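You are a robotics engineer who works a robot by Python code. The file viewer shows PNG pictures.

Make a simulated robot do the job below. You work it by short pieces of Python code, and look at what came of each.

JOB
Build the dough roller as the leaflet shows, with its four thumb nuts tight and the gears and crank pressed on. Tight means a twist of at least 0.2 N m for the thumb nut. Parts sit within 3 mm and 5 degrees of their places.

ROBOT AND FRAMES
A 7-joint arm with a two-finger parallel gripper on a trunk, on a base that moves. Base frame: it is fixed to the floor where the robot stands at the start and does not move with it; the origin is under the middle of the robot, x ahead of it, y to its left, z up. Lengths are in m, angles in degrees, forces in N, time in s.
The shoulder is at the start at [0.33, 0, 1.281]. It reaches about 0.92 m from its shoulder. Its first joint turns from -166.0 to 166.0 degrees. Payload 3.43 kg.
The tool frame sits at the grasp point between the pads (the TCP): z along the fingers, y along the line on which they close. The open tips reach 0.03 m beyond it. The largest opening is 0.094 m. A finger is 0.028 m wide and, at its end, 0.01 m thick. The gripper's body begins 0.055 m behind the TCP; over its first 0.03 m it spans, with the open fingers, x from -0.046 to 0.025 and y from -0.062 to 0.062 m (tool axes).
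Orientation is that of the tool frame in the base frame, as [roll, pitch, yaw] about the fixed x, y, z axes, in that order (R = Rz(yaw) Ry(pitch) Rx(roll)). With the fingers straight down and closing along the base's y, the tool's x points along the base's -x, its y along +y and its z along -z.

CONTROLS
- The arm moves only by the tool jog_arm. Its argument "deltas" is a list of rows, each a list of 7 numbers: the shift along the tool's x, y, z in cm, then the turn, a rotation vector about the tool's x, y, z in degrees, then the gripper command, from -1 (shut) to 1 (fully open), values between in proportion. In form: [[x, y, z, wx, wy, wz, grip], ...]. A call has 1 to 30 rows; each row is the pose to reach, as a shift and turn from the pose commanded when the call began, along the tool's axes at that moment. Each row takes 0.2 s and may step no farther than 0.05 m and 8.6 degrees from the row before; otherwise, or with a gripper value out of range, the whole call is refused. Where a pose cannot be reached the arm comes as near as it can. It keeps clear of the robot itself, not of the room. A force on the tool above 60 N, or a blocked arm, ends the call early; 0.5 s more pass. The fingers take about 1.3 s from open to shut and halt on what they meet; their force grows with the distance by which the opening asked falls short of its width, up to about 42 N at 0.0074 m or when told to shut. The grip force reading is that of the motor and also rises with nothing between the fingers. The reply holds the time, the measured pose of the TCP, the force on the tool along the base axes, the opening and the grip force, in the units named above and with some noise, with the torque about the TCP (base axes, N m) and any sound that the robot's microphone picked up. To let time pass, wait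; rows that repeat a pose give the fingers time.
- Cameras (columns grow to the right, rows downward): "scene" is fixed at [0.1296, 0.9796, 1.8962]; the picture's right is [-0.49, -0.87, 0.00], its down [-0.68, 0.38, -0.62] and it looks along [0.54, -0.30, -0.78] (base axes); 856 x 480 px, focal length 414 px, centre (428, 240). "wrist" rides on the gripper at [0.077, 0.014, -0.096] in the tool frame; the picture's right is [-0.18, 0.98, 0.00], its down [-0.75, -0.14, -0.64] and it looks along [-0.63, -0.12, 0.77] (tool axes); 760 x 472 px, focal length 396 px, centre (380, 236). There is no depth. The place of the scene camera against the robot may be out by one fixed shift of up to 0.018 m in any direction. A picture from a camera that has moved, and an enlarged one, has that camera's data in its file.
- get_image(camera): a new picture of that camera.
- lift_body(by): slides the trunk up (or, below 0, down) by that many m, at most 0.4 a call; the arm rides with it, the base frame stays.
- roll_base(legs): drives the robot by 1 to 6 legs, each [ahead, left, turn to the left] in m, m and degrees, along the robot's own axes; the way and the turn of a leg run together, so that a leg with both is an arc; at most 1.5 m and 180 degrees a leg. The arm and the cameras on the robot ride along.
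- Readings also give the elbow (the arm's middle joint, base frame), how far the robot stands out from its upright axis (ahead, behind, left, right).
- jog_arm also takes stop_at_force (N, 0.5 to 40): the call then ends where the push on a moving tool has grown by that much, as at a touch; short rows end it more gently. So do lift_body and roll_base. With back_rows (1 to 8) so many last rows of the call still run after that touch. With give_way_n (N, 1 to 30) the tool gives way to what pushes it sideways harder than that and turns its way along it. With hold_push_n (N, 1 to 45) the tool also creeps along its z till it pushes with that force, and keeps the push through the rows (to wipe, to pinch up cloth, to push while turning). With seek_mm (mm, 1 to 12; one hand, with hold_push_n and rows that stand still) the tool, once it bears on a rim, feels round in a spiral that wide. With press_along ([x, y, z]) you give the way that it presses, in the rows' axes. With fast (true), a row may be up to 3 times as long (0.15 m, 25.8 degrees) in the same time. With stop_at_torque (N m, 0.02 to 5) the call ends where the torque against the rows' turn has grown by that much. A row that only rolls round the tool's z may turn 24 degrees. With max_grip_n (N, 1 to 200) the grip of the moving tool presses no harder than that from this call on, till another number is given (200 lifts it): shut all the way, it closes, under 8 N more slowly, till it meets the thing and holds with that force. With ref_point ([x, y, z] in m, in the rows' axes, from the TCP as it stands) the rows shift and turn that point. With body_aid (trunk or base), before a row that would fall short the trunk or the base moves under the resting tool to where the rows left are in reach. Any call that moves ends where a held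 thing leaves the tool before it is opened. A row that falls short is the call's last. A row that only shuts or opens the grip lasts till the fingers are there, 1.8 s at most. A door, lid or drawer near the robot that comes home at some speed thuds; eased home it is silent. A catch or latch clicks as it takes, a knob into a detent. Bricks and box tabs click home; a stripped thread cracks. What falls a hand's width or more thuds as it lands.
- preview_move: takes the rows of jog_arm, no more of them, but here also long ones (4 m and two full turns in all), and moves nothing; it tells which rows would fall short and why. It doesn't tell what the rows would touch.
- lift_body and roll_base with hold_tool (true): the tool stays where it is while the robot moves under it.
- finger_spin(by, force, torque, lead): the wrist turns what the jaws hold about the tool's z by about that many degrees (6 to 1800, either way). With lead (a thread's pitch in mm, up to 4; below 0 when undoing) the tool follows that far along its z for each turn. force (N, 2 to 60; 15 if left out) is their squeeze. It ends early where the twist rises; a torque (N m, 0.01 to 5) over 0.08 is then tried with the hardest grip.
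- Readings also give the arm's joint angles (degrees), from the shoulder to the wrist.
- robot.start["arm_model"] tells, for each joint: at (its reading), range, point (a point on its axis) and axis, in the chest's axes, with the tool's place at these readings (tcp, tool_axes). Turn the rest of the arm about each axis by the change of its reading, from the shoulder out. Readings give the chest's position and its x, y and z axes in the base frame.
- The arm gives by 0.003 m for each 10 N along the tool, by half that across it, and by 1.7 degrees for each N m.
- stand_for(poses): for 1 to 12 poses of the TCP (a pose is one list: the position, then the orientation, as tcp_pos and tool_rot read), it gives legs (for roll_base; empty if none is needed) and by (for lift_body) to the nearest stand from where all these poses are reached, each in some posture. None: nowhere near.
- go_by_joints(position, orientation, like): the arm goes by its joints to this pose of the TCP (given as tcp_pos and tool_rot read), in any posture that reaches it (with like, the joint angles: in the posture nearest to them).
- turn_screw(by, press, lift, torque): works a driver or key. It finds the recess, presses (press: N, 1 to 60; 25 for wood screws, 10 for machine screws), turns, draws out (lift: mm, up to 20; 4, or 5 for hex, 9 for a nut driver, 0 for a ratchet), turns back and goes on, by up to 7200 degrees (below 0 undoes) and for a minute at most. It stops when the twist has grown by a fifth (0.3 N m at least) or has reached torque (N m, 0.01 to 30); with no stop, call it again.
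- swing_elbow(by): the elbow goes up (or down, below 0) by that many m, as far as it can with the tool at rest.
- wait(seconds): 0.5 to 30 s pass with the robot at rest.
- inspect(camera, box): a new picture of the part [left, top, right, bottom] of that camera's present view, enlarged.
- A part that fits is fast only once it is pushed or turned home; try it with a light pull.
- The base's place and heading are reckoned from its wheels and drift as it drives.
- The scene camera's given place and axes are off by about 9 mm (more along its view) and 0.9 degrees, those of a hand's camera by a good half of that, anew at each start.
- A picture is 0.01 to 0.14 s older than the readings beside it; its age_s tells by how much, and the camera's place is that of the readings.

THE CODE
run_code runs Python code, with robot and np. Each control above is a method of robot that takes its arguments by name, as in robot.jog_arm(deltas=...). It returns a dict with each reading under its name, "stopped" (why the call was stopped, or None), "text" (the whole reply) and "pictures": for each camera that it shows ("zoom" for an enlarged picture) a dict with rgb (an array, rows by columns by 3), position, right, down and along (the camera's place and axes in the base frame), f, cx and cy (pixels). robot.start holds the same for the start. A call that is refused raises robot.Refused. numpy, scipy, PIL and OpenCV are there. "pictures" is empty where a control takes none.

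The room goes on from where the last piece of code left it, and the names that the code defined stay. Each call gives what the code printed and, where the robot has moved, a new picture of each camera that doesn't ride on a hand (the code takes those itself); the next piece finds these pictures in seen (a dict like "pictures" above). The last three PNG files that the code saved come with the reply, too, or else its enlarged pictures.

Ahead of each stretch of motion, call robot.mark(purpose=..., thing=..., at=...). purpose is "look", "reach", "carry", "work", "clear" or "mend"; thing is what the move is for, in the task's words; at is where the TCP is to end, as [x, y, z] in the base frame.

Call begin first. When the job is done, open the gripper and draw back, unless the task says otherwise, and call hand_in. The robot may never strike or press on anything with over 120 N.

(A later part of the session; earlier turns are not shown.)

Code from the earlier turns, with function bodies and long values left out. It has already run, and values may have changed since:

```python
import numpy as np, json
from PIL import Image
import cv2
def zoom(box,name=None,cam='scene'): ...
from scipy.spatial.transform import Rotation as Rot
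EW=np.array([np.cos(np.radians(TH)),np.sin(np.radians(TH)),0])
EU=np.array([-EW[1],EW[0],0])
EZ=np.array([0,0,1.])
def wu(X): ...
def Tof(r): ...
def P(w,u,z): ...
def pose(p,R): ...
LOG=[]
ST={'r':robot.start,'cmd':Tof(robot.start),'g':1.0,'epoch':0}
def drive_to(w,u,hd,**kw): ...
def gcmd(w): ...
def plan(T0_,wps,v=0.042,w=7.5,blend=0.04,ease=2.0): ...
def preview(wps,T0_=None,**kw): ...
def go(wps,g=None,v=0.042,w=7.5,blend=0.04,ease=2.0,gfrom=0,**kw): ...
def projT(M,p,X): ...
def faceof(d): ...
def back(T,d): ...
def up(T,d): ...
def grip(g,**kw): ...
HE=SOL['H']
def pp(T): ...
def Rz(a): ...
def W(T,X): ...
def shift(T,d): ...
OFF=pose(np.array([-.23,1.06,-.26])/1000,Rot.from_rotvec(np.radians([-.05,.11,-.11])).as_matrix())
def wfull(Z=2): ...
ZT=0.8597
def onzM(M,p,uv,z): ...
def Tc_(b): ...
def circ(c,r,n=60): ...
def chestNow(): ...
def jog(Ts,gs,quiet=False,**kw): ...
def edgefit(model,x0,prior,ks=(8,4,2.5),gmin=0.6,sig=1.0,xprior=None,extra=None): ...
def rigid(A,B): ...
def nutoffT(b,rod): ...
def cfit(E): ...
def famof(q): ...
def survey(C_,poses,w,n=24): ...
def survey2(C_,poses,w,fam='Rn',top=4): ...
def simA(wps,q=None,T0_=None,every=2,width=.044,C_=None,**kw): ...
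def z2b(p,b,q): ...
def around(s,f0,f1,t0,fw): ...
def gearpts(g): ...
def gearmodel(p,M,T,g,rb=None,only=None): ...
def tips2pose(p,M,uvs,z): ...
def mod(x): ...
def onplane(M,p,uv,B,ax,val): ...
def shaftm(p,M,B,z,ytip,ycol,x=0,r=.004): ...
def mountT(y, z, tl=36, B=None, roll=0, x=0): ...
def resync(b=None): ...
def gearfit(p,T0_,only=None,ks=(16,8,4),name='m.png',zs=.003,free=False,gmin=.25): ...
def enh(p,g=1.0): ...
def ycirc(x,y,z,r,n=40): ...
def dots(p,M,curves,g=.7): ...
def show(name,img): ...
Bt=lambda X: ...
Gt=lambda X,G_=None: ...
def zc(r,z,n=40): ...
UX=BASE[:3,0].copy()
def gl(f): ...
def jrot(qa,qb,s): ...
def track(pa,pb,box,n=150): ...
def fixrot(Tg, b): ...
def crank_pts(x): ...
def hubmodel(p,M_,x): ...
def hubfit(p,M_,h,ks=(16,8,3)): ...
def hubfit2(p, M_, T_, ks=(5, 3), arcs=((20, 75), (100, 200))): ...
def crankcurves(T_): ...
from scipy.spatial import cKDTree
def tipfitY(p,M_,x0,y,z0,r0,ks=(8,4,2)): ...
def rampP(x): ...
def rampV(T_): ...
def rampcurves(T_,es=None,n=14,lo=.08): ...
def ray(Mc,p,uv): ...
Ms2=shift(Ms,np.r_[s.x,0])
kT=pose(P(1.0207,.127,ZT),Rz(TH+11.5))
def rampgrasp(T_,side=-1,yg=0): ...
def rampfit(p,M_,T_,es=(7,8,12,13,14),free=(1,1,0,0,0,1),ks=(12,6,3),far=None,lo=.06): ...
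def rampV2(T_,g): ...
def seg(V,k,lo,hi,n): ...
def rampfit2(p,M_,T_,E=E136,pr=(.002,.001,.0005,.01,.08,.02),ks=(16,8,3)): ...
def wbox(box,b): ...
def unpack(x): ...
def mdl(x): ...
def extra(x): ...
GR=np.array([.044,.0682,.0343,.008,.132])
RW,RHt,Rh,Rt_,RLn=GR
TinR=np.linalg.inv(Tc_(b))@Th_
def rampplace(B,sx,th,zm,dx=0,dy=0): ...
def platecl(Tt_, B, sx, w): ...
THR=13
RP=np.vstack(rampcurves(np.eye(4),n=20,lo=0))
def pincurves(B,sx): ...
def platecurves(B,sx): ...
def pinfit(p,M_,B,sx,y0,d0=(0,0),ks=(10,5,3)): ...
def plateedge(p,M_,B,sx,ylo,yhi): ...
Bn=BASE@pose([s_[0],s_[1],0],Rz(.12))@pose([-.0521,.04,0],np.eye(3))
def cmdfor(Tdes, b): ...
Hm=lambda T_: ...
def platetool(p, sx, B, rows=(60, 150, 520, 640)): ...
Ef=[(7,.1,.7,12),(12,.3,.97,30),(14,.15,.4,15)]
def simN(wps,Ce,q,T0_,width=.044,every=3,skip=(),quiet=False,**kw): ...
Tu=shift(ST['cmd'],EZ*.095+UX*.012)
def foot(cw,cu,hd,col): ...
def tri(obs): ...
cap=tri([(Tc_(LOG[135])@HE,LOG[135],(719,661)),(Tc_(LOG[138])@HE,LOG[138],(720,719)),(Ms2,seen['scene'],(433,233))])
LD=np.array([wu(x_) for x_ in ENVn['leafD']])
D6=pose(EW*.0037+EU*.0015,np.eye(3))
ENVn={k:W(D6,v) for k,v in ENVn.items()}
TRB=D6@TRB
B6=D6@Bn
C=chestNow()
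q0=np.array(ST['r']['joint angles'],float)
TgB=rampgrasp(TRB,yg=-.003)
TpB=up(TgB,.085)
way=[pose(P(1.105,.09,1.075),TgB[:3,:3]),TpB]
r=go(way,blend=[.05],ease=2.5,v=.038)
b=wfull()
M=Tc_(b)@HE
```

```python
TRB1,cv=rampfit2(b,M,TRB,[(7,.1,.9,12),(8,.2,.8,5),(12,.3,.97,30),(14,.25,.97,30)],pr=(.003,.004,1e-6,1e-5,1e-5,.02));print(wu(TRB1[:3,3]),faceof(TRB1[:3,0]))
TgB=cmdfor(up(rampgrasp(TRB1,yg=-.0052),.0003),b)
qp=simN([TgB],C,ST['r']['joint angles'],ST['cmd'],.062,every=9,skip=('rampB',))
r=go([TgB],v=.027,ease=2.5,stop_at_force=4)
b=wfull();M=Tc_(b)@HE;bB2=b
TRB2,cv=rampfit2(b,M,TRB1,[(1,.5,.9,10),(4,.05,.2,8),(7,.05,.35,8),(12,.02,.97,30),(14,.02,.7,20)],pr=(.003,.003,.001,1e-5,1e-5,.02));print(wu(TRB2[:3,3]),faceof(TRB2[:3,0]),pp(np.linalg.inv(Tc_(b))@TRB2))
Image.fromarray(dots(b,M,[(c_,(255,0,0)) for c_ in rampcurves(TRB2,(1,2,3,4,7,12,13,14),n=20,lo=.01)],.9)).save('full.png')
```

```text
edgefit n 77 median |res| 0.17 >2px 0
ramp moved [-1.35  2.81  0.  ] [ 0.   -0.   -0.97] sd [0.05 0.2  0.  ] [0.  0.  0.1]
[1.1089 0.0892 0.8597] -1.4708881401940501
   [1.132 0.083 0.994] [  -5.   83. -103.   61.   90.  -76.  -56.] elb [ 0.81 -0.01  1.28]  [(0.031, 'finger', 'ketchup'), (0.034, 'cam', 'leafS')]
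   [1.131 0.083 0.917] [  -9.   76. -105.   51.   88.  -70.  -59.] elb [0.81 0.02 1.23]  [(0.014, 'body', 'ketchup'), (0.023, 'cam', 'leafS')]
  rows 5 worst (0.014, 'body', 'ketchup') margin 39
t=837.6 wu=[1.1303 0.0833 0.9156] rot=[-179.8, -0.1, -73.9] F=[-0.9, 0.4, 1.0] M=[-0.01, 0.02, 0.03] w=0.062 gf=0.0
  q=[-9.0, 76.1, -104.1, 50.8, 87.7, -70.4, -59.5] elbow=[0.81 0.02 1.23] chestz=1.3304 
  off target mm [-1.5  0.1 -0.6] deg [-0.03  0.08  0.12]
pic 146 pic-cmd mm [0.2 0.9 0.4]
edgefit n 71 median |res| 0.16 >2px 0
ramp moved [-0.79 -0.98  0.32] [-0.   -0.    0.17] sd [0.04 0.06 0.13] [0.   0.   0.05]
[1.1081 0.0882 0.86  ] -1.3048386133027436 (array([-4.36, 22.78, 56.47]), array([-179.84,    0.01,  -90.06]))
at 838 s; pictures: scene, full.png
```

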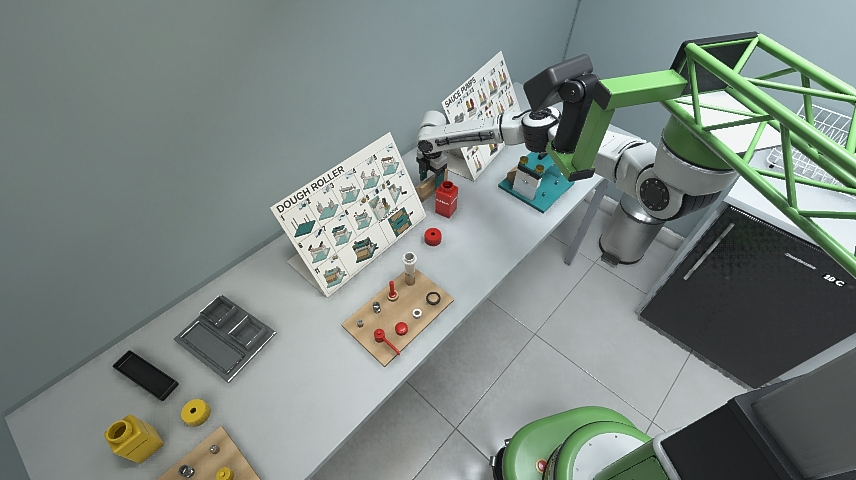

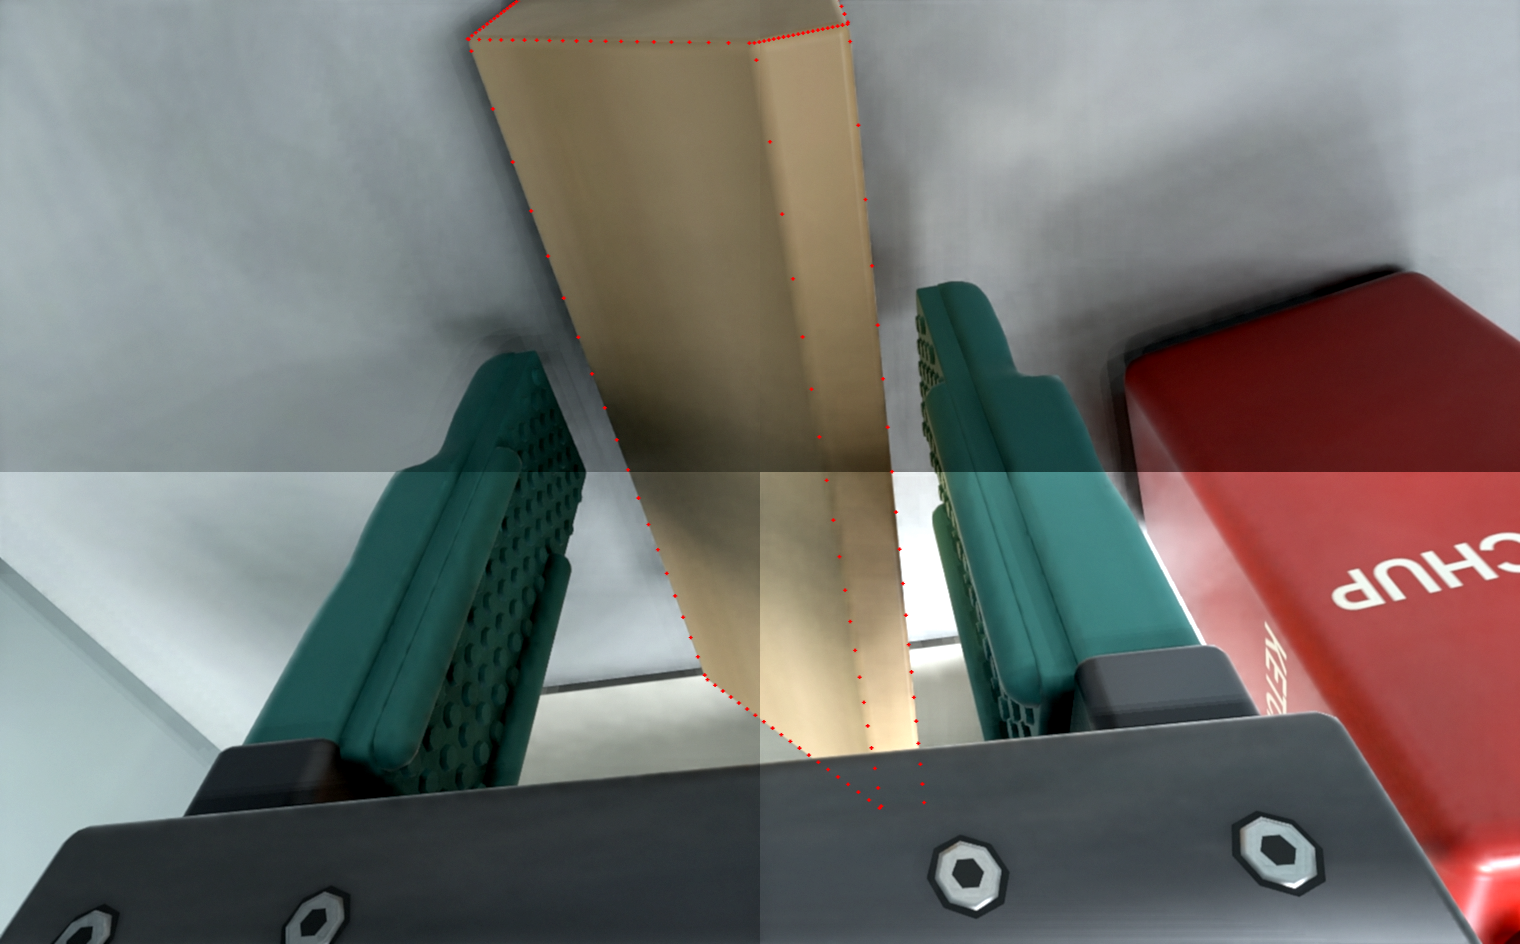

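```python
r=grip(-1)
TinA=TinR.copy();TinR=pose([.0013,0,0],np.eye(3))@TinA
TeF=rampplace(B6,-1,THR,.019)@np.linalg.inv(TinR);TlF=shift(TeF,-UX*.026+EZ*.018)
R0=ST['cmd'][:3,:3];T0_=ST['cmd']
way=[up(T0_,.15),pose(P(.99,.065,1.07),Rz(-25)@R0),pose(P(.865,0.05,1.04),Rz(-112)@R0),pose(P(.765,.0,1.0),Rz(-178)@R0),TlF];bl=[.035,.05,.06,.04]
qq=simN(way,C,ST['r']['joint angles'],T0_,.044,every=3,skip=('rampB',),blend=bl)
print(min(min((round(float(cKDTree(ENVn[k]).query(W(T_@TinR,RP))[0].min()),3),k) for k in('ketchup','asm','leafS','leafD')) for T_ in plan(T0_,way,blend=bl)))
for T_ in plan(T0_,way,blend=bl)[::2]:
    Xc=W(T_@TinR,RP);print(wu(T_[:3,3]).round(3),'low',round(Xc[:,2].min()-ZT,3),[(round(float(cKDTree(ENVn[k]).query(Xc)[0].min()),3),k) for k in('ketchup','asm')])
preview(way,blend=bl)
```

```text
t=839.0 wu=[1.1307 0.0836 0.9157] rot=[-179.6, 0.0, -73.7] F=[-0.1, 0.9, 2.0] M=[0.05, -0.12, 0.03] w=0.0446 gf=41.4
  q=[-8.7, 76.1, -104.1, 51.4, 87.3, -70.1, -59.1] elbow=[0.81 0.02 1.23] chestz=1.3304 ['mean force: [0.26, 0.4, 0.66]']
  off target mm [-1.1  0.4 -0.5] deg [ 0.12 -0.08  0.32]
   [1.131 0.083 0.927] [  -8.   77. -104.   53.   87.  -71.  -58.] elb [0.81 0.02 1.24]  [(0.02, 'body', 'ketchup'), (0.023, 'cam', 'leafS')]
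   [1.13  0.083 1.041] [  -3.   87. -100.   66.   91.  -79.  -53.] elb [ 0.81 -0.02  1.31]  [(0.058, 'cam', 'leafS'), (0.059, 'finger', 'ketchup')]
   [1.023 0.069 1.069] [  15.   92. -101.  100.   90.  -79.  -17.] elb [ 0.74 -0.12  1.34]  [(0.059, 'finger', 'ketchup'), (0.068, 'finger', 'ketchup')]
   [0.968 0.062 1.064] [  23.   93. -102.  113.   87.  -78.   11.] elb [ 0.71 -0.15  1.34]  [(0.074, 'finger', 'ketchup'), (0.076, 'finger', 'ketchup')]
   [0.934 0.058 1.056] [  27.   92. -103.  120.   85.  -78.   36.] elb [ 0.69 -0.17  1.34]  [(0.088, 'finger', 'ketchup'), (0.094, 'finger', 'ketchup')]
   [0.902 0.054 1.048] [  31.   91. -105.  126.   82.  -78.   61.] elb [ 0.66 -0.18  1.33]  [(0.102, 'finger', 'ketchup'), (0.104, 'finger', 'asm')]
   [0.869 0.046 1.039] [  35.   89. -106.  131.   79.  -79.   84.] elb [ 0.64 -0.2   1.32]  [(0.098, 'finger', 'asm'), (0.098, 'body', 'asm')]
   [0.836 0.035 1.028] [  41.   87. -108.  136.   75.  -80.  107.] elb [ 0.61 -0.21  1.3 ]  [(0.08, 'body', 'asm'), (0.086, 'finger', 'asm')]
   [0.803 0.019 1.015] [  47.   84. -111.  140.   71.  -81.  127.] elb [ 0.57 -0.22  1.28]  [(0.081, 'body', 'asm'), (0.096, 'finger', 'asm')]
   [ 0.769 -0.015  0.999] [  57.   82. -114.  143.   65.  -82.  143.] elb [ 0.51 -0.23  1.26]  [(0.046, 'body', 'asm'), (0.067, 'finger', 'asm')]
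   [ 0.765 -0.135  0.976] [  70.   82. -116.  132.   62.  -71.  126.] elb [ 0.42 -0.23  1.27]  [(0.022, 'finger', 'asm'), (0.024, 'body', 'asm')]
   [ 0.764 -0.176  0.968] [  72.   82. -116.  127.   63.  -67.  119.] elb [ 0.4  -0.23  1.27]  [(0.019, 'finger', 'asm'), (0.03, 'body', 'asm')]
  rows 33 worst (0.019, 'finger', 'asm') margin 4
(0.022, 'ketchup')
[1.131 0.083 0.927] low 0.009 [(0.052, 'ketchup'), (0.228, 'asm')]
[1.131 0.083 1.   ] low 0.081 [(0.052, 'ketchup'), (0.227, 'asm')]
[1.102 0.08  1.067] low 0.149 [(0.048, 'ketchup'), (0.198, 'asm')]
[1.023 0.069 1.069] low 0.151 [(0.028, 'ketchup'), (0.133, 'asm')]
[0.983 0.064 1.066] low 0.148 [(0.024, 'ketchup'), (0.109, 'asm')]
[0.956 0.061 1.061] low 0.143 [(0.022, 'ketchup'), (0.097, 'asm')]
[0.934 0.058 1.056] low 0.138 [(0.027, 'ketchup'), (0.103, 'asm')]
[0.912 0.055 1.051] low 0.133 [(0.04, 'ketchup'), (0.112, 'asm')]
[0.891 0.052 1.046] low 0.127 [(0.055, 'ketchup'), (0.117, 'asm')]
[0.869 0.046 1.039] low 0.121 [(0.082, 'ketchup'), (0.094, 'asm')]
[0.847 0.039 1.032] low 0.114 [(0.117, 'ketchup'), (0.07, 'asm')]
[0.825 0.03  1.024] low 0.106 [(0.156, 'ketchup'), (0.053, 'asm')]
[0.803 0.019 1.015] low 0.097 [(0.191, 'ketchup'), (0.039, 'asm')]
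[0.78  0.003 1.005] low 0.087 [(0.213, 'ketchup'), (0.031, 'asm')]
[ 0.765 -0.054  0.99 ] low 0.071 [(0.23, 'ketchup'), (0.035, 'asm')]
[ 0.765 -0.135  0.976] low 0.055 [(0.269, 'ketchup'), (0.033, 'asm')]
[ 0.764 -0.176  0.968] low 0.047 [(0.295, 'ketchup'), (0.029, 'asm')]
30 every row is in reach
at 839 s; pictures: scene
```

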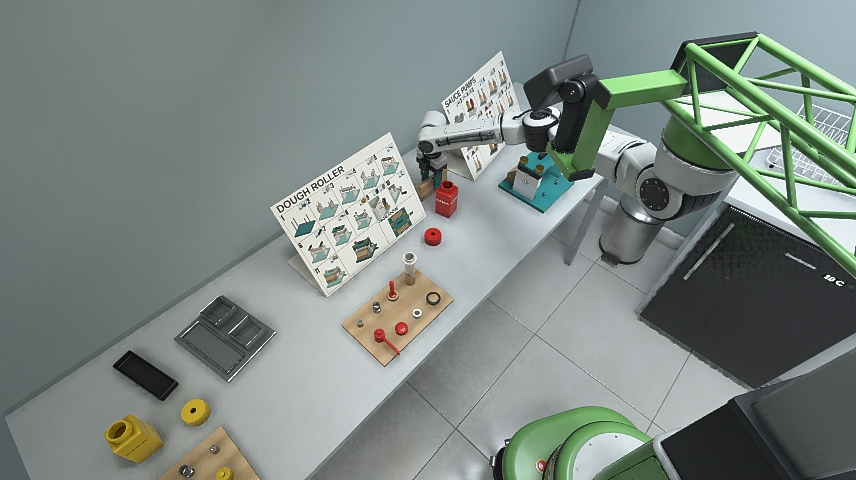

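```python
way=[up(T0_,.15),pose(P(.99,.065,1.07),Rz(-27)@R0),pose(P(.868,0.05,1.04),Rz(-112)@R0),pose(P(.772,-.004,.994),Rz(-176)@R0),TlF]
kw=dict(blend=bl,w=8.35,v=.046,ease=2)
print(len(plan(T0_,way,**kw)))
qq=simN(way,C,ST['r']['joint angles'],T0_,.044,quiet=True,skip=('rampB',),**kw)
cl=min(min((round(float(cKDTree(ENVn[k]).query(W(T_@TinR,RP))[0].min()),3),k) for k in('ketchup','asm','leafS','leafD')) for T_ in plan(T0_,way,**kw));print(cl)
assert cl[0]>.018
robot.mark(purpose='carry',thing='second wooden ramp',at=list(map(float,TeF[:3,3])))
r=go(way,**kw)
b=wfull();M=Tc_(b)@HE
Vh=rampV2(Tc_(b)@TinR,GR)
Image.fromarray(dots(b,M,[(seg(Vh,k,.01,.99,20),(255,0,0)) for k in(1,2,3,4,7,10,12,14)]+pincurves(B6,-1)+platecurves(B6,-1),.9)).save('full.png')
```

```text
30
  rows 30 worst (0.019, 'finger', 'asm') margin 6
(0.021, 'asm')
t=845.5 wu=[ 0.7631 -0.1752  0.9652] rot=[170.4, -0.4, 106.3] F=[0.3, 0.2, -2.3] M=[0.0, -0.02, 0.0] w=0.0441 gf=38.1
  q=[72.6, 82.5, -115.8, 127.0, 63.4, -65.9, 119.1] elbow=[ 0.4  -0.23  1.27] chestz=1.3293 
  off target mm [-0.4  0.8 -2.5] deg [ 0.35 -0.21  0.18]
pic 147 pic-cmd mm [-0.3 -0.8 -1.8]
at 845 s; pictures: scene, full.png
```

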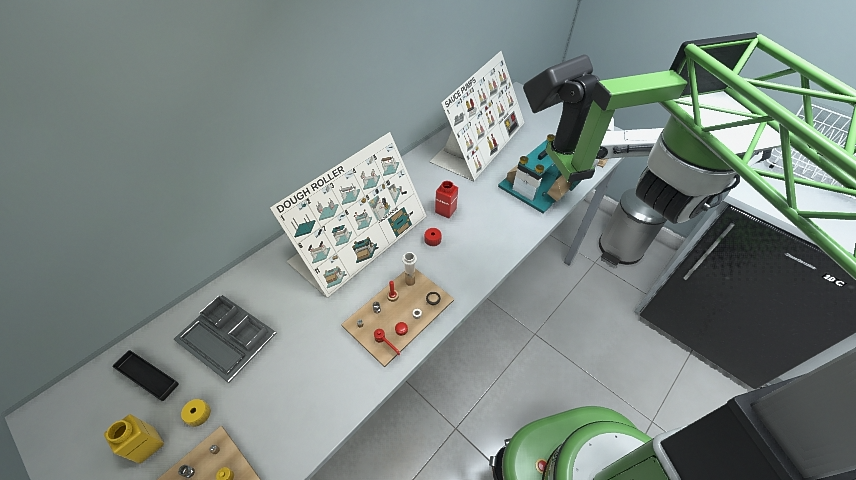

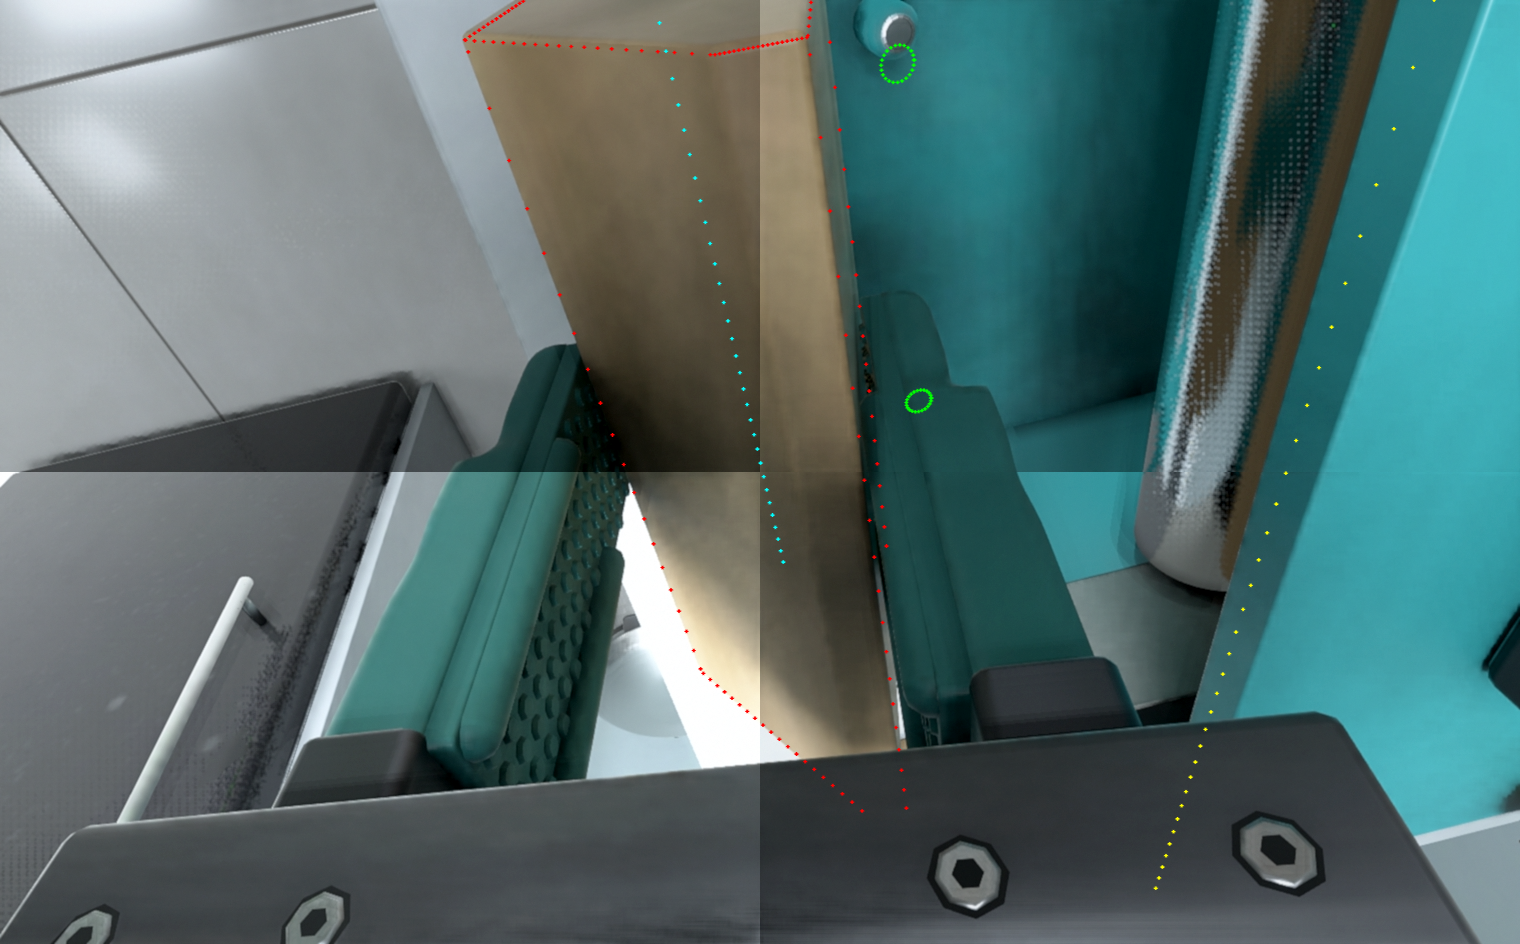

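```python
pZ=wbox([220,0,461,150],b);pP=wbox([400,0,490,56],b)
def inhand(b,pZ,M_,T_):
    def Tf(x): return T_@pose([RW,0,Rh],np.eye(3))@pose(x[:3],Rot.from_rotvec(x[3:]).as_matrix())@pose([-RW,0,-Rh],np.eye(3))
    def mdl(x):
        V=rampV2(Tf(x),GR);return [(b,M_,seg(V,*e)) for e in[(7,.05,.35,8),(12,.45,.97,20)]]+[(pZ,M_,seg(V,*e)) for e in[(1,.6,.9,10),(12,.02,.2,15),(10,.12,.4,15)]]
    x,sd=edgefit(mdl,np.zeros(6),[.001,.001,.0007,.004,.02,.006],ks=(10,5,3),gmin=.4,sig=1.5);print('moved',(x[:3]*1000).round(2),np.degrees(x[3:]).round(2));return Tf(x)
Th_=inhand(b,pZ,M,Tc_(b)@TinR);TinR=np.linalg.inv(Tc_(b))@Th_;print(pp(TinR),pp(TinA))
Vh=rampV2(Th_,GR)
def plateprof(p,M_,B,rows,x0=1140):
    g=cv2.GaussianBlur(cv2.cvtColor(p['rgb'],cv2.COLOR_RGB2GRAY).astype(float),(0,0),1.);out=[]
    for row in rows:
        d=np.gradient(g[row]);hi=int(np.argmax(d[x0:1500]))+x0;out.append((row,hi,(onplane(M_,p,(hi,row),B,2,.1198)[:2]*1000).round(1)))
    return out
print(plateprof(b,M,B6,(60,120,250,380,560,680),1200))
def plateedge2(p,M_,B,sx,ylo,yhi,x0=0,ks=(14,6,3)):
    x,sd=edgefit(lambda x:[(p,M_,W(B,np.array([[sx*.042+x[0]+x[1]*y_,y_,.1126] for y_ in np.linspace(ylo,yhi,50)])))],np.r_[x0,0],[.002,.02],ks=ks,gmin=.25,sig=1.5);print('plate lower edge dx',x[0]*1000,'yaw',-np.degrees(x[1]));return x
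print([(onplane(M,b,uv,B6,2,.1126)*1000).round(1) for uv in((1398,0),(1190,720))])
Image.fromarray(np.hstack([dots(pZ,M,[(seg(Vh,k,.01,.99,40),(255,0,0)) for k in(1,2,3,4,10,12,13,14)],.9),enh(pP,.8)])).save('ul.png')
```

```text
edgefit n 68 median |res| 0.01 >2px 0
moved [ 0.16 -0.63  0.1 ] [-0.04  0.29 -0.  ]
(array([-4.02, 23.68, 55.4 ]), array([-179.83,   -3.94,  -90.1 ])) (array([-5.97, 23.68, 55.72]), array([-179.79,   -3.65,  -90.1 ]))
[(60, 1242, array([-56.3,  60.6])), (120, 1221, array([-57.1,  56.5])), (250, 1204, array([-56.5,  45.6])), (380, 1201, array([-54.3,  31.6])), (560, 1288, array([-37.8,   0.7])), (680, 1201, array([-44.9, -20.8]))]
[array([-38.1,  60. , 112.6]), array([-38.2, -44.3, 112.6])]
at 845 s; pictures: ul.png
```

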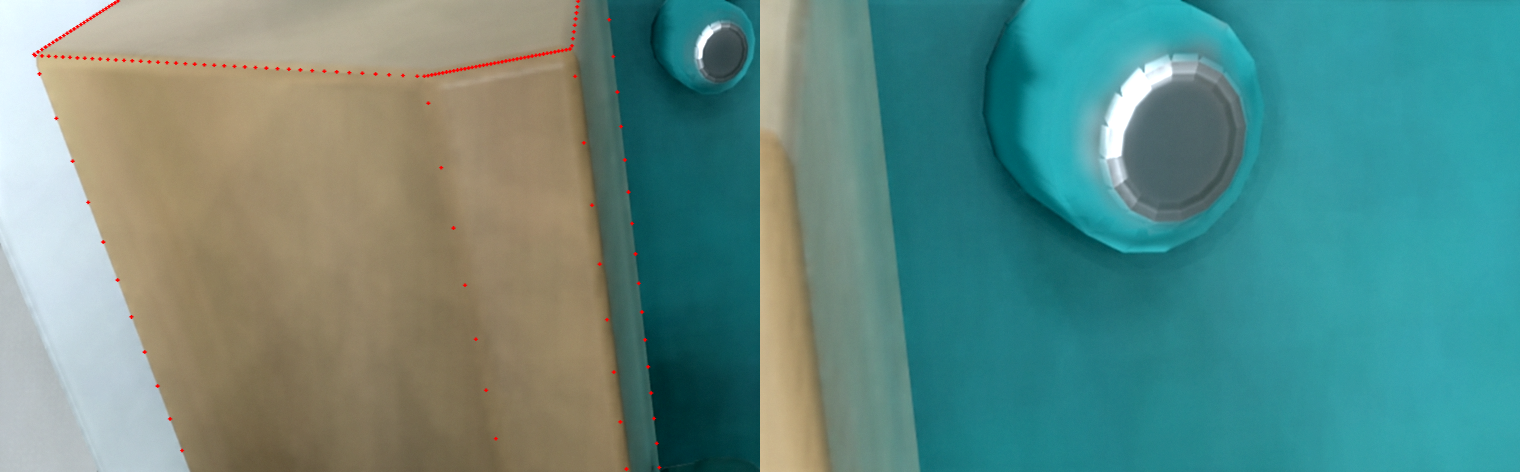

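```python
e_=plateedge2(b,M,B6,-1,-.04,.055,x0=.0038,ks=(8,4))
epx=projT(M,b,W(B6,np.array([[-.042+e_[0]+e_[1]*y_,y_,.1126] for y_ in(-.04,.055)])))
for dz in(0,.001,.002,.003,.004):
    s_=onplane(M,pP,(413,138),B6,2,.0148+dz);pl_=[onplane(M,b,uv,B6,2,.1126+dz) for uv in epx]
    print(dz,(s_*1000).round(2),'pin dx',round((s_[0]+.0521)*1000,2),'plate dx',[round((q_[0]+.042)*1000,2) for q_ in pl_])
# same measure in the picture before the back entry
p=LOG[139];e2=plateedge2(p,Tc_(p)@HE,Bn,1,-.055,.03)
print(wu(b['reply'][:3,3]-b['cmd'][:3,3])*1000,wu(b['T'][:3,3]-b['cmd'][:3,3])*1000)
```

```text
edgefit n 50 median |res| 0.13 >2px 0
plate lower edge dx 3.7593723637022363 yaw -0.19012189233036636
0 [-51.66  45.32  14.8 ] pin dx 0.44 plate dx [np.float64(3.61), np.float64(3.94)]
0.001 [-51.95  45.53  15.8 ] pin dx 0.15 plate dx [np.float64(2.69), np.float64(3.01)]
0.002 [-52.24  45.75  16.8 ] pin dx -0.14 plate dx [np.float64(1.76), np.float64(2.08)]
0.003 [-52.53  45.96  17.8 ] pin dx -0.43 plate dx [np.float64(0.84), np.float64(1.15)]
0.004 [-52.82  46.17  18.8 ] pin dx -0.72 plate dx [np.float64(-0.08), np.float64(0.23)]
edgefit n 50 median |res| 0.32 >2px 0
plate lower edge dx -0.044009731464364626 yaw 0.07934740760116352
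[-0.4301  0.7661 -2.5456] [-0.2844 -0.8286 -1.8093]
at 845 s; pictures: none, as the robot has not moved
```

```python
p=LOG[139];M9=Tc_(p)@HE
def lineY(p,M_,B,y0,z0,xs,ks=(10,5,3)):
    x,sd=edgefit(lambda x:[(p,M_,W(B,np.array([[x_,y0+x[0],z0] for x_ in xs])))],np.zeros(1),[.005],ks=ks,gmin=.15,sig=1.5);return y0+x[0]
for pp_,M_,B_,uvs in((p,M9,Bn,((1015,431),(1125,404))),(b,M,B6,((1015,428),(1150,392)))):
    print([(onplane(M_,pp_,uv,B_,2,0.)*1000).round(1) for uv in uvs])
for pp_,M_,B_,uvs in((p,M9,Bn,((1072,585),(1115,573))),(b,M,B6,((1072,580),(1140,563)))):
    print([(onplane(M_,pp_,uv,B_,2,.0584)*1000).round(1) for uv in uvs])
pP9=dict(pP);pP9['cy']=pP['cy']-5*472/56
u9=projT(M9,pP9,W(Bn,circ([.0521,-.04,.0148],.0033)));u7=projT(M,pP,W(B6,circ([-.05166,.04532,.0148],.0033)))
print(np.ptp(u9,axis=0),np.array([134,152])/np.ptp(u9,axis=0),np.ptp(u7,axis=0),np.array([147,168])/np.ptp(u7,axis=0),W(np.linalg.inv(B6),M[:3,3]))
Image.fromarray(np.hstack([cv2.resize(enh(dict(rgb=x_['rgb'][360:620,980:1200]),.7),None,fx=3.5,fy=3.5,interpolation=cv2.INTER_CUBIC) for x_ in(p,b)])).save('ul.png')
```

```text
[array([17.4, 71.1, -0. ]), array([-16.1,  70.9,   0. ])]
[array([-19.4, -69.1,   0. ]), array([ 21.8, -68. ,  -0. ])]
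[array([27.6, 72.7, 58.4]), array([17.1, 72.1, 58.4])]
[array([-30.1, -70.2,  58.4]), array([-13.3, -70.2,  58.4])]
[140.6599 160.0329] [0.9527 0.9498] [142.3007 165.7973] [1.033  1.0133] [-0.0989  0.0802  0.1782]
at 845 s; pictures: ul.png
```

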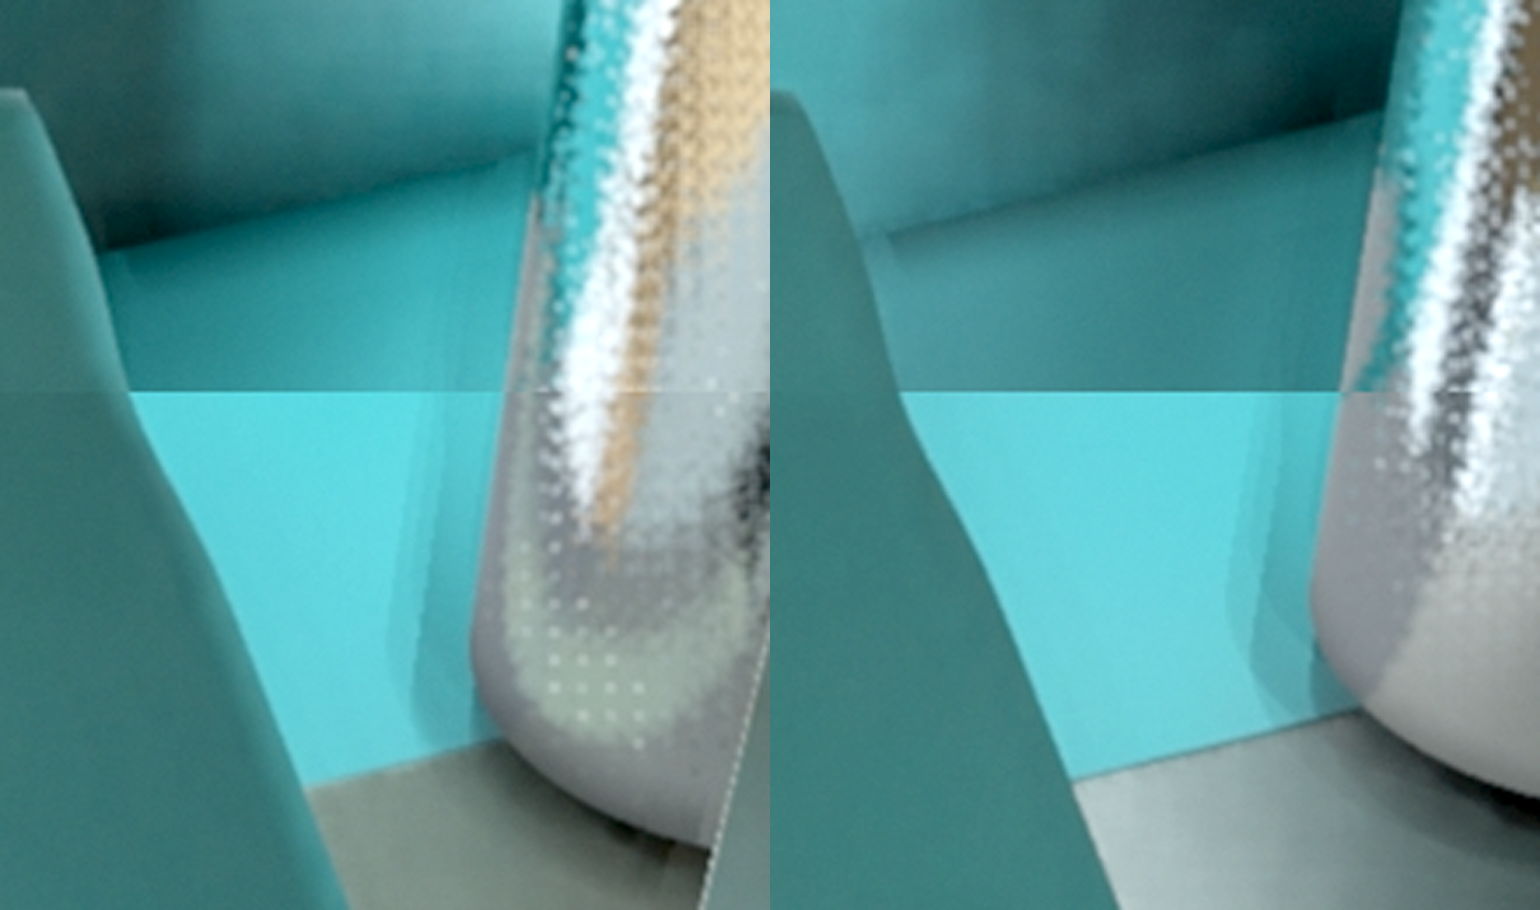

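```python
dz=.0035;s_=onplane(M,pP,(413,138),B6,2,.0148+dz)
B7=B6@pose([s_[0],s_[1],dz],Rz(-.25))@pose([.0521,-.04,0],np.eye(3));print((np.linalg.inv(B6)@B7)[:3,3]*1000)
XH=.0086;VX=B7[:3,0].copy();VY=B7[:3,1].copy()
e_=plateedge2(b,M,B7,-1,-.04,.05,x0=.0003,ks=(8,4));pl0=e_[0]
Te=cmdfor(rampplace(B7,-1,THR,.0185,dx=-.0004,dy=.0006)@np.linalg.inv(TinR),b)
r=go([shift(Te,-VX*.004+EZ*.003),Te],v=.012,blend=.004,ease=2,stop_at_force=4)
b=wfull();M=Tc_(b)@HE
Vh=rampV2(Tc_(b)@TinR,GR)
e_=plateedge2(b,M,B7,-1,.0,.062,x0=pl0,ks=(22,8,3))
Hm=lambda T_:W(np.linalg.inv(B7)@T_@TinR,np.array([[XH,-.04,0],[XH,.04,0]]))*1000
print(Hm(Tc_(b)),Hm(b['reply']),platecl(Tc_(b),B7,-1,.0441))
Image.fromarray(dots(b,M,[(seg(Vh,k,.01,.99,20),(255,0,0)) for k in(1,2,3,4,7,10,12,14)]+platecurves(B7,-1)+[(W(B7,np.array([[-.042+e_[0]+e_[1]*y_,y_,.1126] for y_ in np.linspace(-.03,.07,30)])),(255,0,255))],.9)).save('full.png')
```

```text
[-0.7512  5.8404  3.5   ]
edgefit n 50 median |res| 0.11 >2px 0
plate lower edge dx 1.2610937993778866 yaw 0.0784653313738196
t=847.3 wu=[ 0.7915 -0.1727  0.9518] rot=[171.0, -0.2, 105.9] F=[0.2, -0.6, -2.8] M=[-0.02, 0.04, 0.0] w=0.0441 gf=38.4
  q=[67.7, 81.1, -115.9, 123.0, 62.9, -66.0, 121.2] elbow=[ 0.44 -0.23  1.25] chestz=1.3287 
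  off target mm [ 1.6 -1.  -0.9] deg [ 0.51 -0.11  0.22]
pic 148 pic-cmd mm [ 1.6 -2.  -0.7]
edgefit n 43 median |res| 0.01 >2px 0
plate lower edge dx 0.010413725175767916 yaw 0.3188840132036699
[[-51.7755  39.5004  18.5352]
 [-51.7225 -40.5036  18.4103]] [[-50.1144  38.5441  17.7059]
 [-50.0677 -41.4565  17.5384]] [ 2.5  7.7 12.5]
at 847 s; pictures: scene, full.png
```

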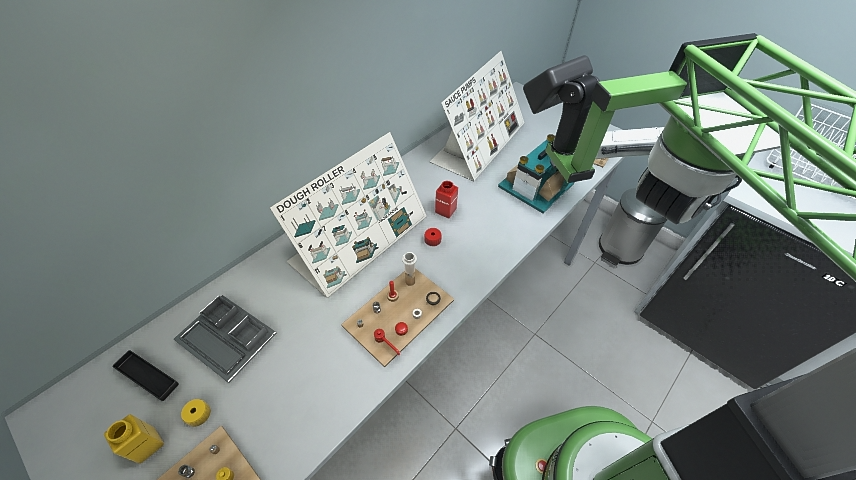

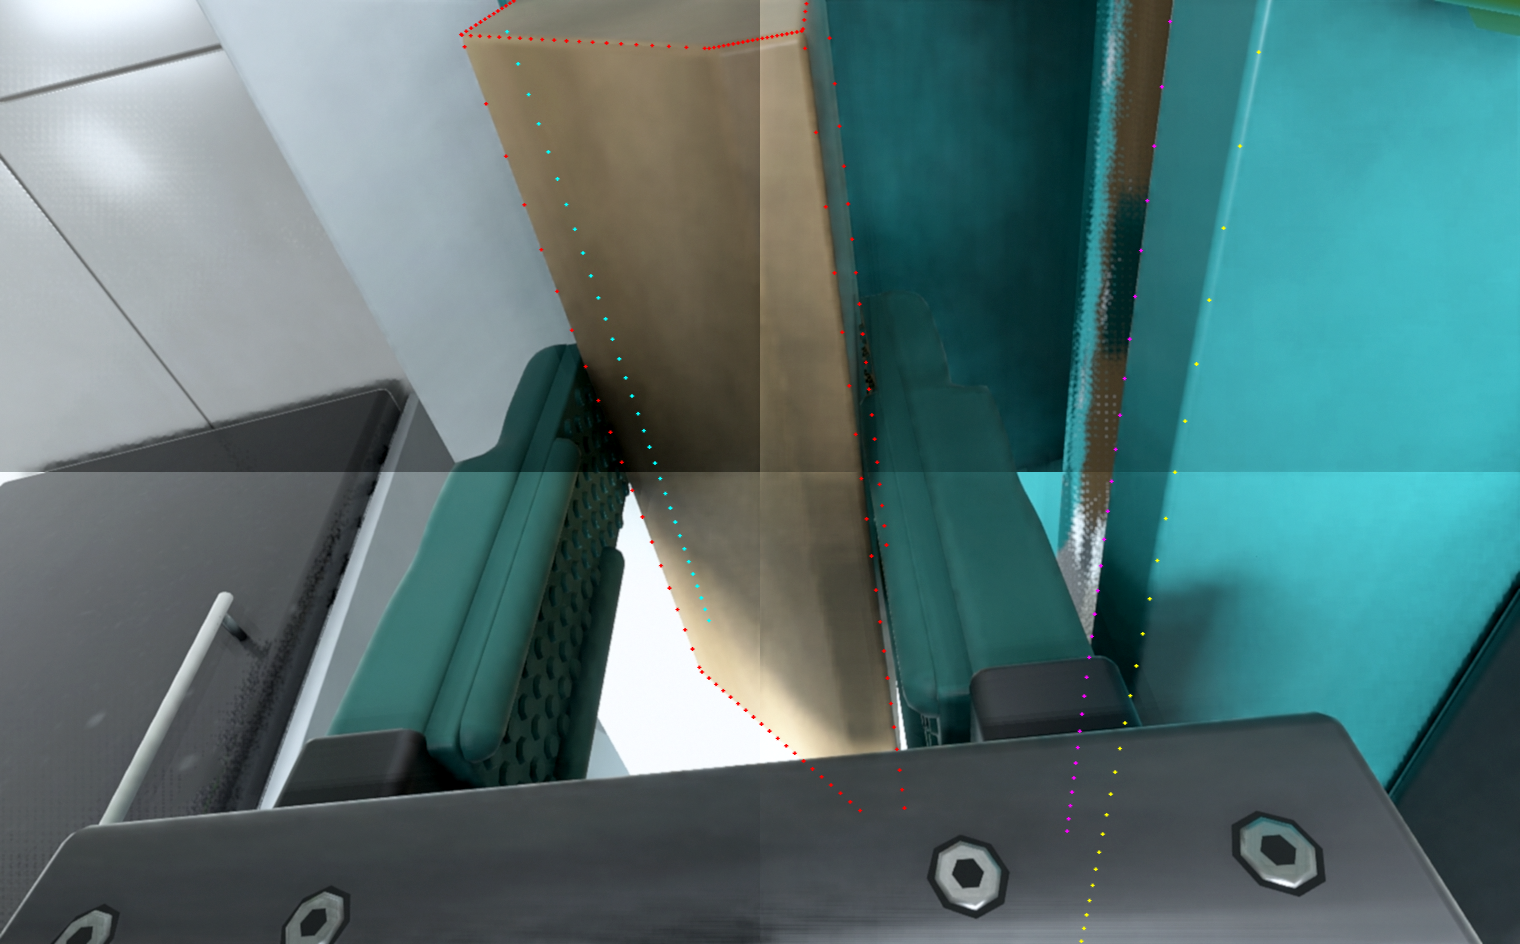

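```python
T1=shift(ST['cmd'],-VX*.0008+VY*.0007-EZ*.0015);T2=shift(T1,-EZ*.0095)
r=go([T1,T2],v=.0025,blend=.0007,ease=1,stop_at_force=5)
F_=np.array(r['contact_force']);print('F',F_@VX,F_@VY,F_[2])
b=wfull();M=Tc_(b)@HE
Vh=rampV2(Tc_(b)@TinR,GR)
e_=plateedge2(b,M,B7,-1,.02,.066,x0=.0003,ks=(26,8,3))
print(Hm(Tc_(b)),Hm(b['reply']),platecl(Tc_(b),B7,-1,.0441),platecl(Tc_(b),B7,-1,.049))
Image.fromarray(dots(b,M,[(seg(Vh,k,.01,.99,20),(255,0,0)) for k in(1,2,3,4,7,10,12,14)]+platecurves(B7,-1)+[(W(B7,np.array([[-.042+e_[0]+e_[1]*y_,y_,.1126] for y_ in np.linspace(-.03,.07,30)])),(255,0,255))],.9)).save('full.png')
```

```text
t=848.9 wu=[ 0.7896 -0.1716  0.9398] rot=[170.9, 0.0, 105.8] F=[-0.5, -2.5, -2.2] M=[-0.1, 0.01, -0.02] w=0.0441 gf=38.3
  q=[67.7, 79.8, -117.1, 122.3, 61.1, -65.7, 121.3] elbow=[ 0.44 -0.23  1.24] chestz=1.3287 
  off target mm [ 0.5 -0.6 -1.9] deg [ 0.34 -0.26  0.12]
F -1.1718442581467103 -2.2642396151133357 -2.2
pic 149 pic-cmd mm [ 0.9 -2.  -2.7]
edgefit n 49 median |res| 0.18 >2px 0
plate lower edge dx -0.09703983757836519 yaw 0.18368326551820638
[[-52.4013  39.9684   7.4538]
 [-52.6328 -40.0311   7.5501]] [[-51.8405  39.3785   5.6234]
 [-51.9337 -40.6221   5.7356]] [5.1 4.  1.8] [2.6 1.5 1.8]
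at 849 s; pictures: scene, full.png
```

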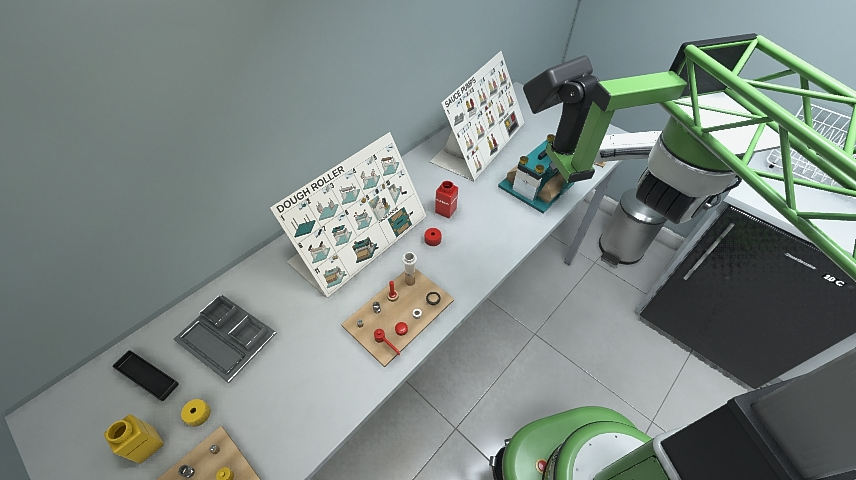

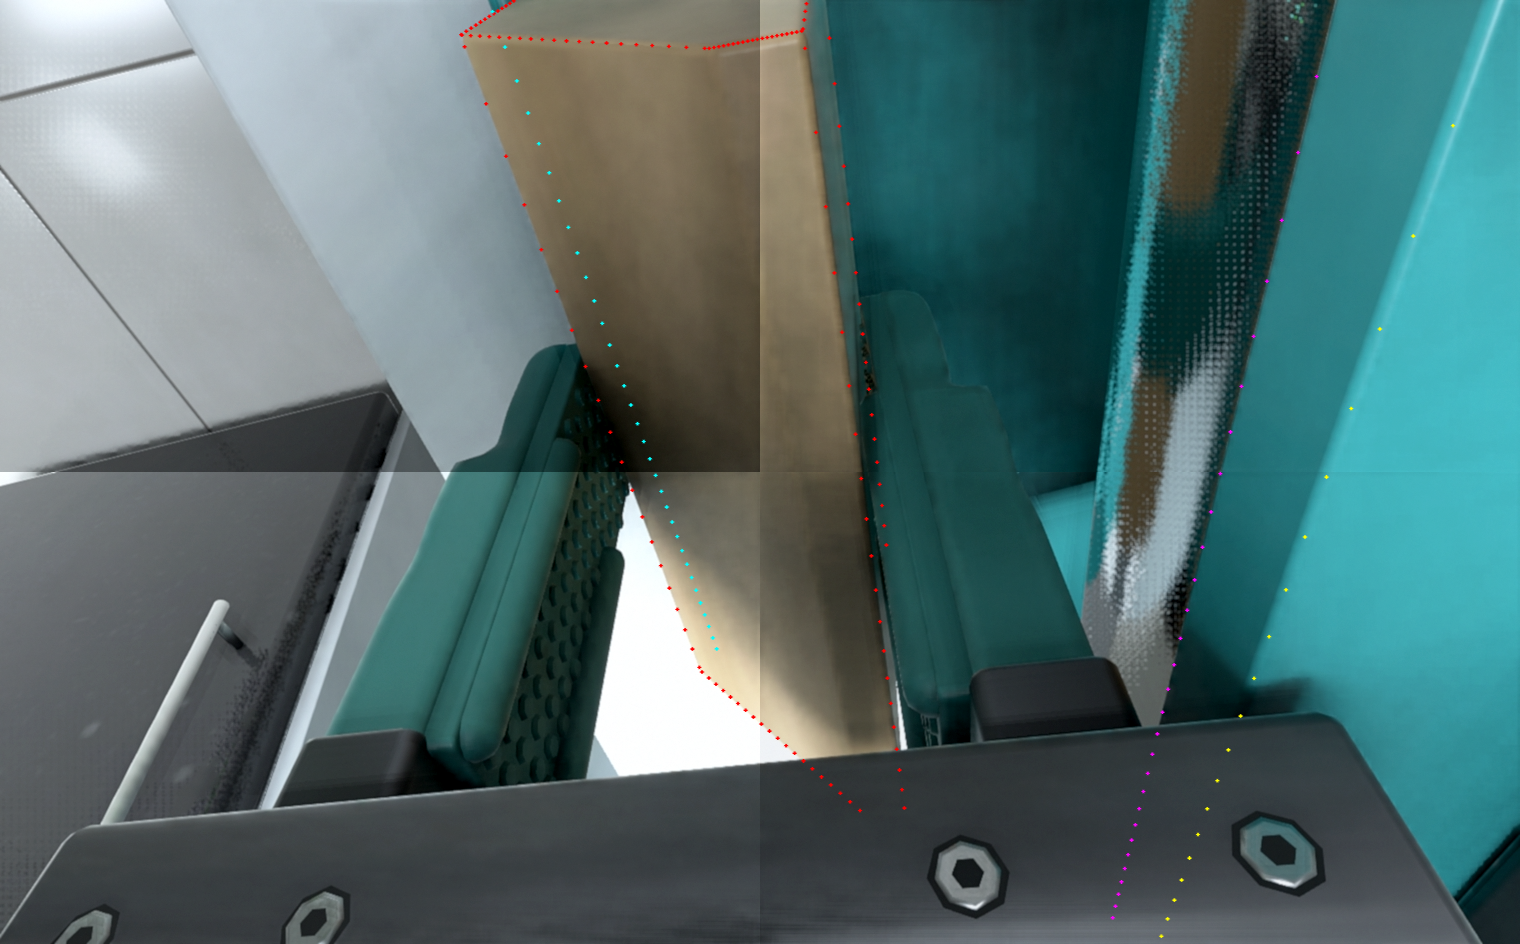

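```python
Tq=shift(ST['cmd'],-VY*.0003-VX*.0002);Ta=shift(back(Tq,.055),-VX*.002)
robot.mark(purpose='clear',thing='second wooden ramp',at=list(map(float,Ta[:3,3])))
g_=gcmd(.0488)
Ts=plan(Tq,[shift(back(Tq,.01),-VX*.0008),Ta],v=.016,blend=.005)
r=jog([Tq,Tq,Tq,Tq]+Ts,[g_]*(4+len(Ts)))
b=wfull();M=Tc_(b)@HE
T_=rampplace(B7,-1,0,0,dx=.0003)
Tf,cv=rampfit2(b,M,T_,Ef,pr=(.002,.002,.004,.005,.1,.01));print((np.linalg.inv(B7)@Tf).round(4))
pS=zoom([515,165,575,220])
edge=[(W(B7,np.array([[-.095,y_,0] for y_ in np.linspace(-.1,.1,40)])),(0,255,255))]
Image.fromarray(np.hstack([dots(b,M,[(c_,(255,0,0)) for c_ in rampcurves(T_,(7,8,12,13,14))]+edge,.9)[:800,300:1300],cv2.resize(pS['rgb'][:,128:728],(1000,800),interpolation=cv2.INTER_CUBIC)])).save('full.png')
```

```text
t=851.7 wu=[ 0.7791 -0.1708  0.9947] rot=[170.9, 0.1, 105.7] F=[-0.6, -0.5, -0.5] M=[-0.01, -0.04, -0.02] w=0.0489 gf=0.1
  q=[70.0, 84.4, -112.4, 127.8, 66.4, -68.3, 121.7] elbow=[ 0.42 -0.23  1.28] chestz=1.3332 
  off target mm [ 0.6  0.  -1.3] deg [ 0.24 -0.29  0.02]
pic 150 pic-cmd mm [ 0.7 -0.7 -2. ]
edgefit n 56 median |res| 0.01 >2px 0
ramp moved [ 0.29  0.15 -1.75] [0.02 0.27 0.18] sd [0.08 1.28 1.33] [0.27 0.8  0.14]
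[[-1.      0.0031 -0.0047 -0.0439]
 [-0.0031 -1.      0.0003 -0.0001]
 [-0.0047  0.0003  1.     -0.0016]
 [ 0.      0.      0.      1.    ]]
at 852 s; pictures: scene, full.png
```

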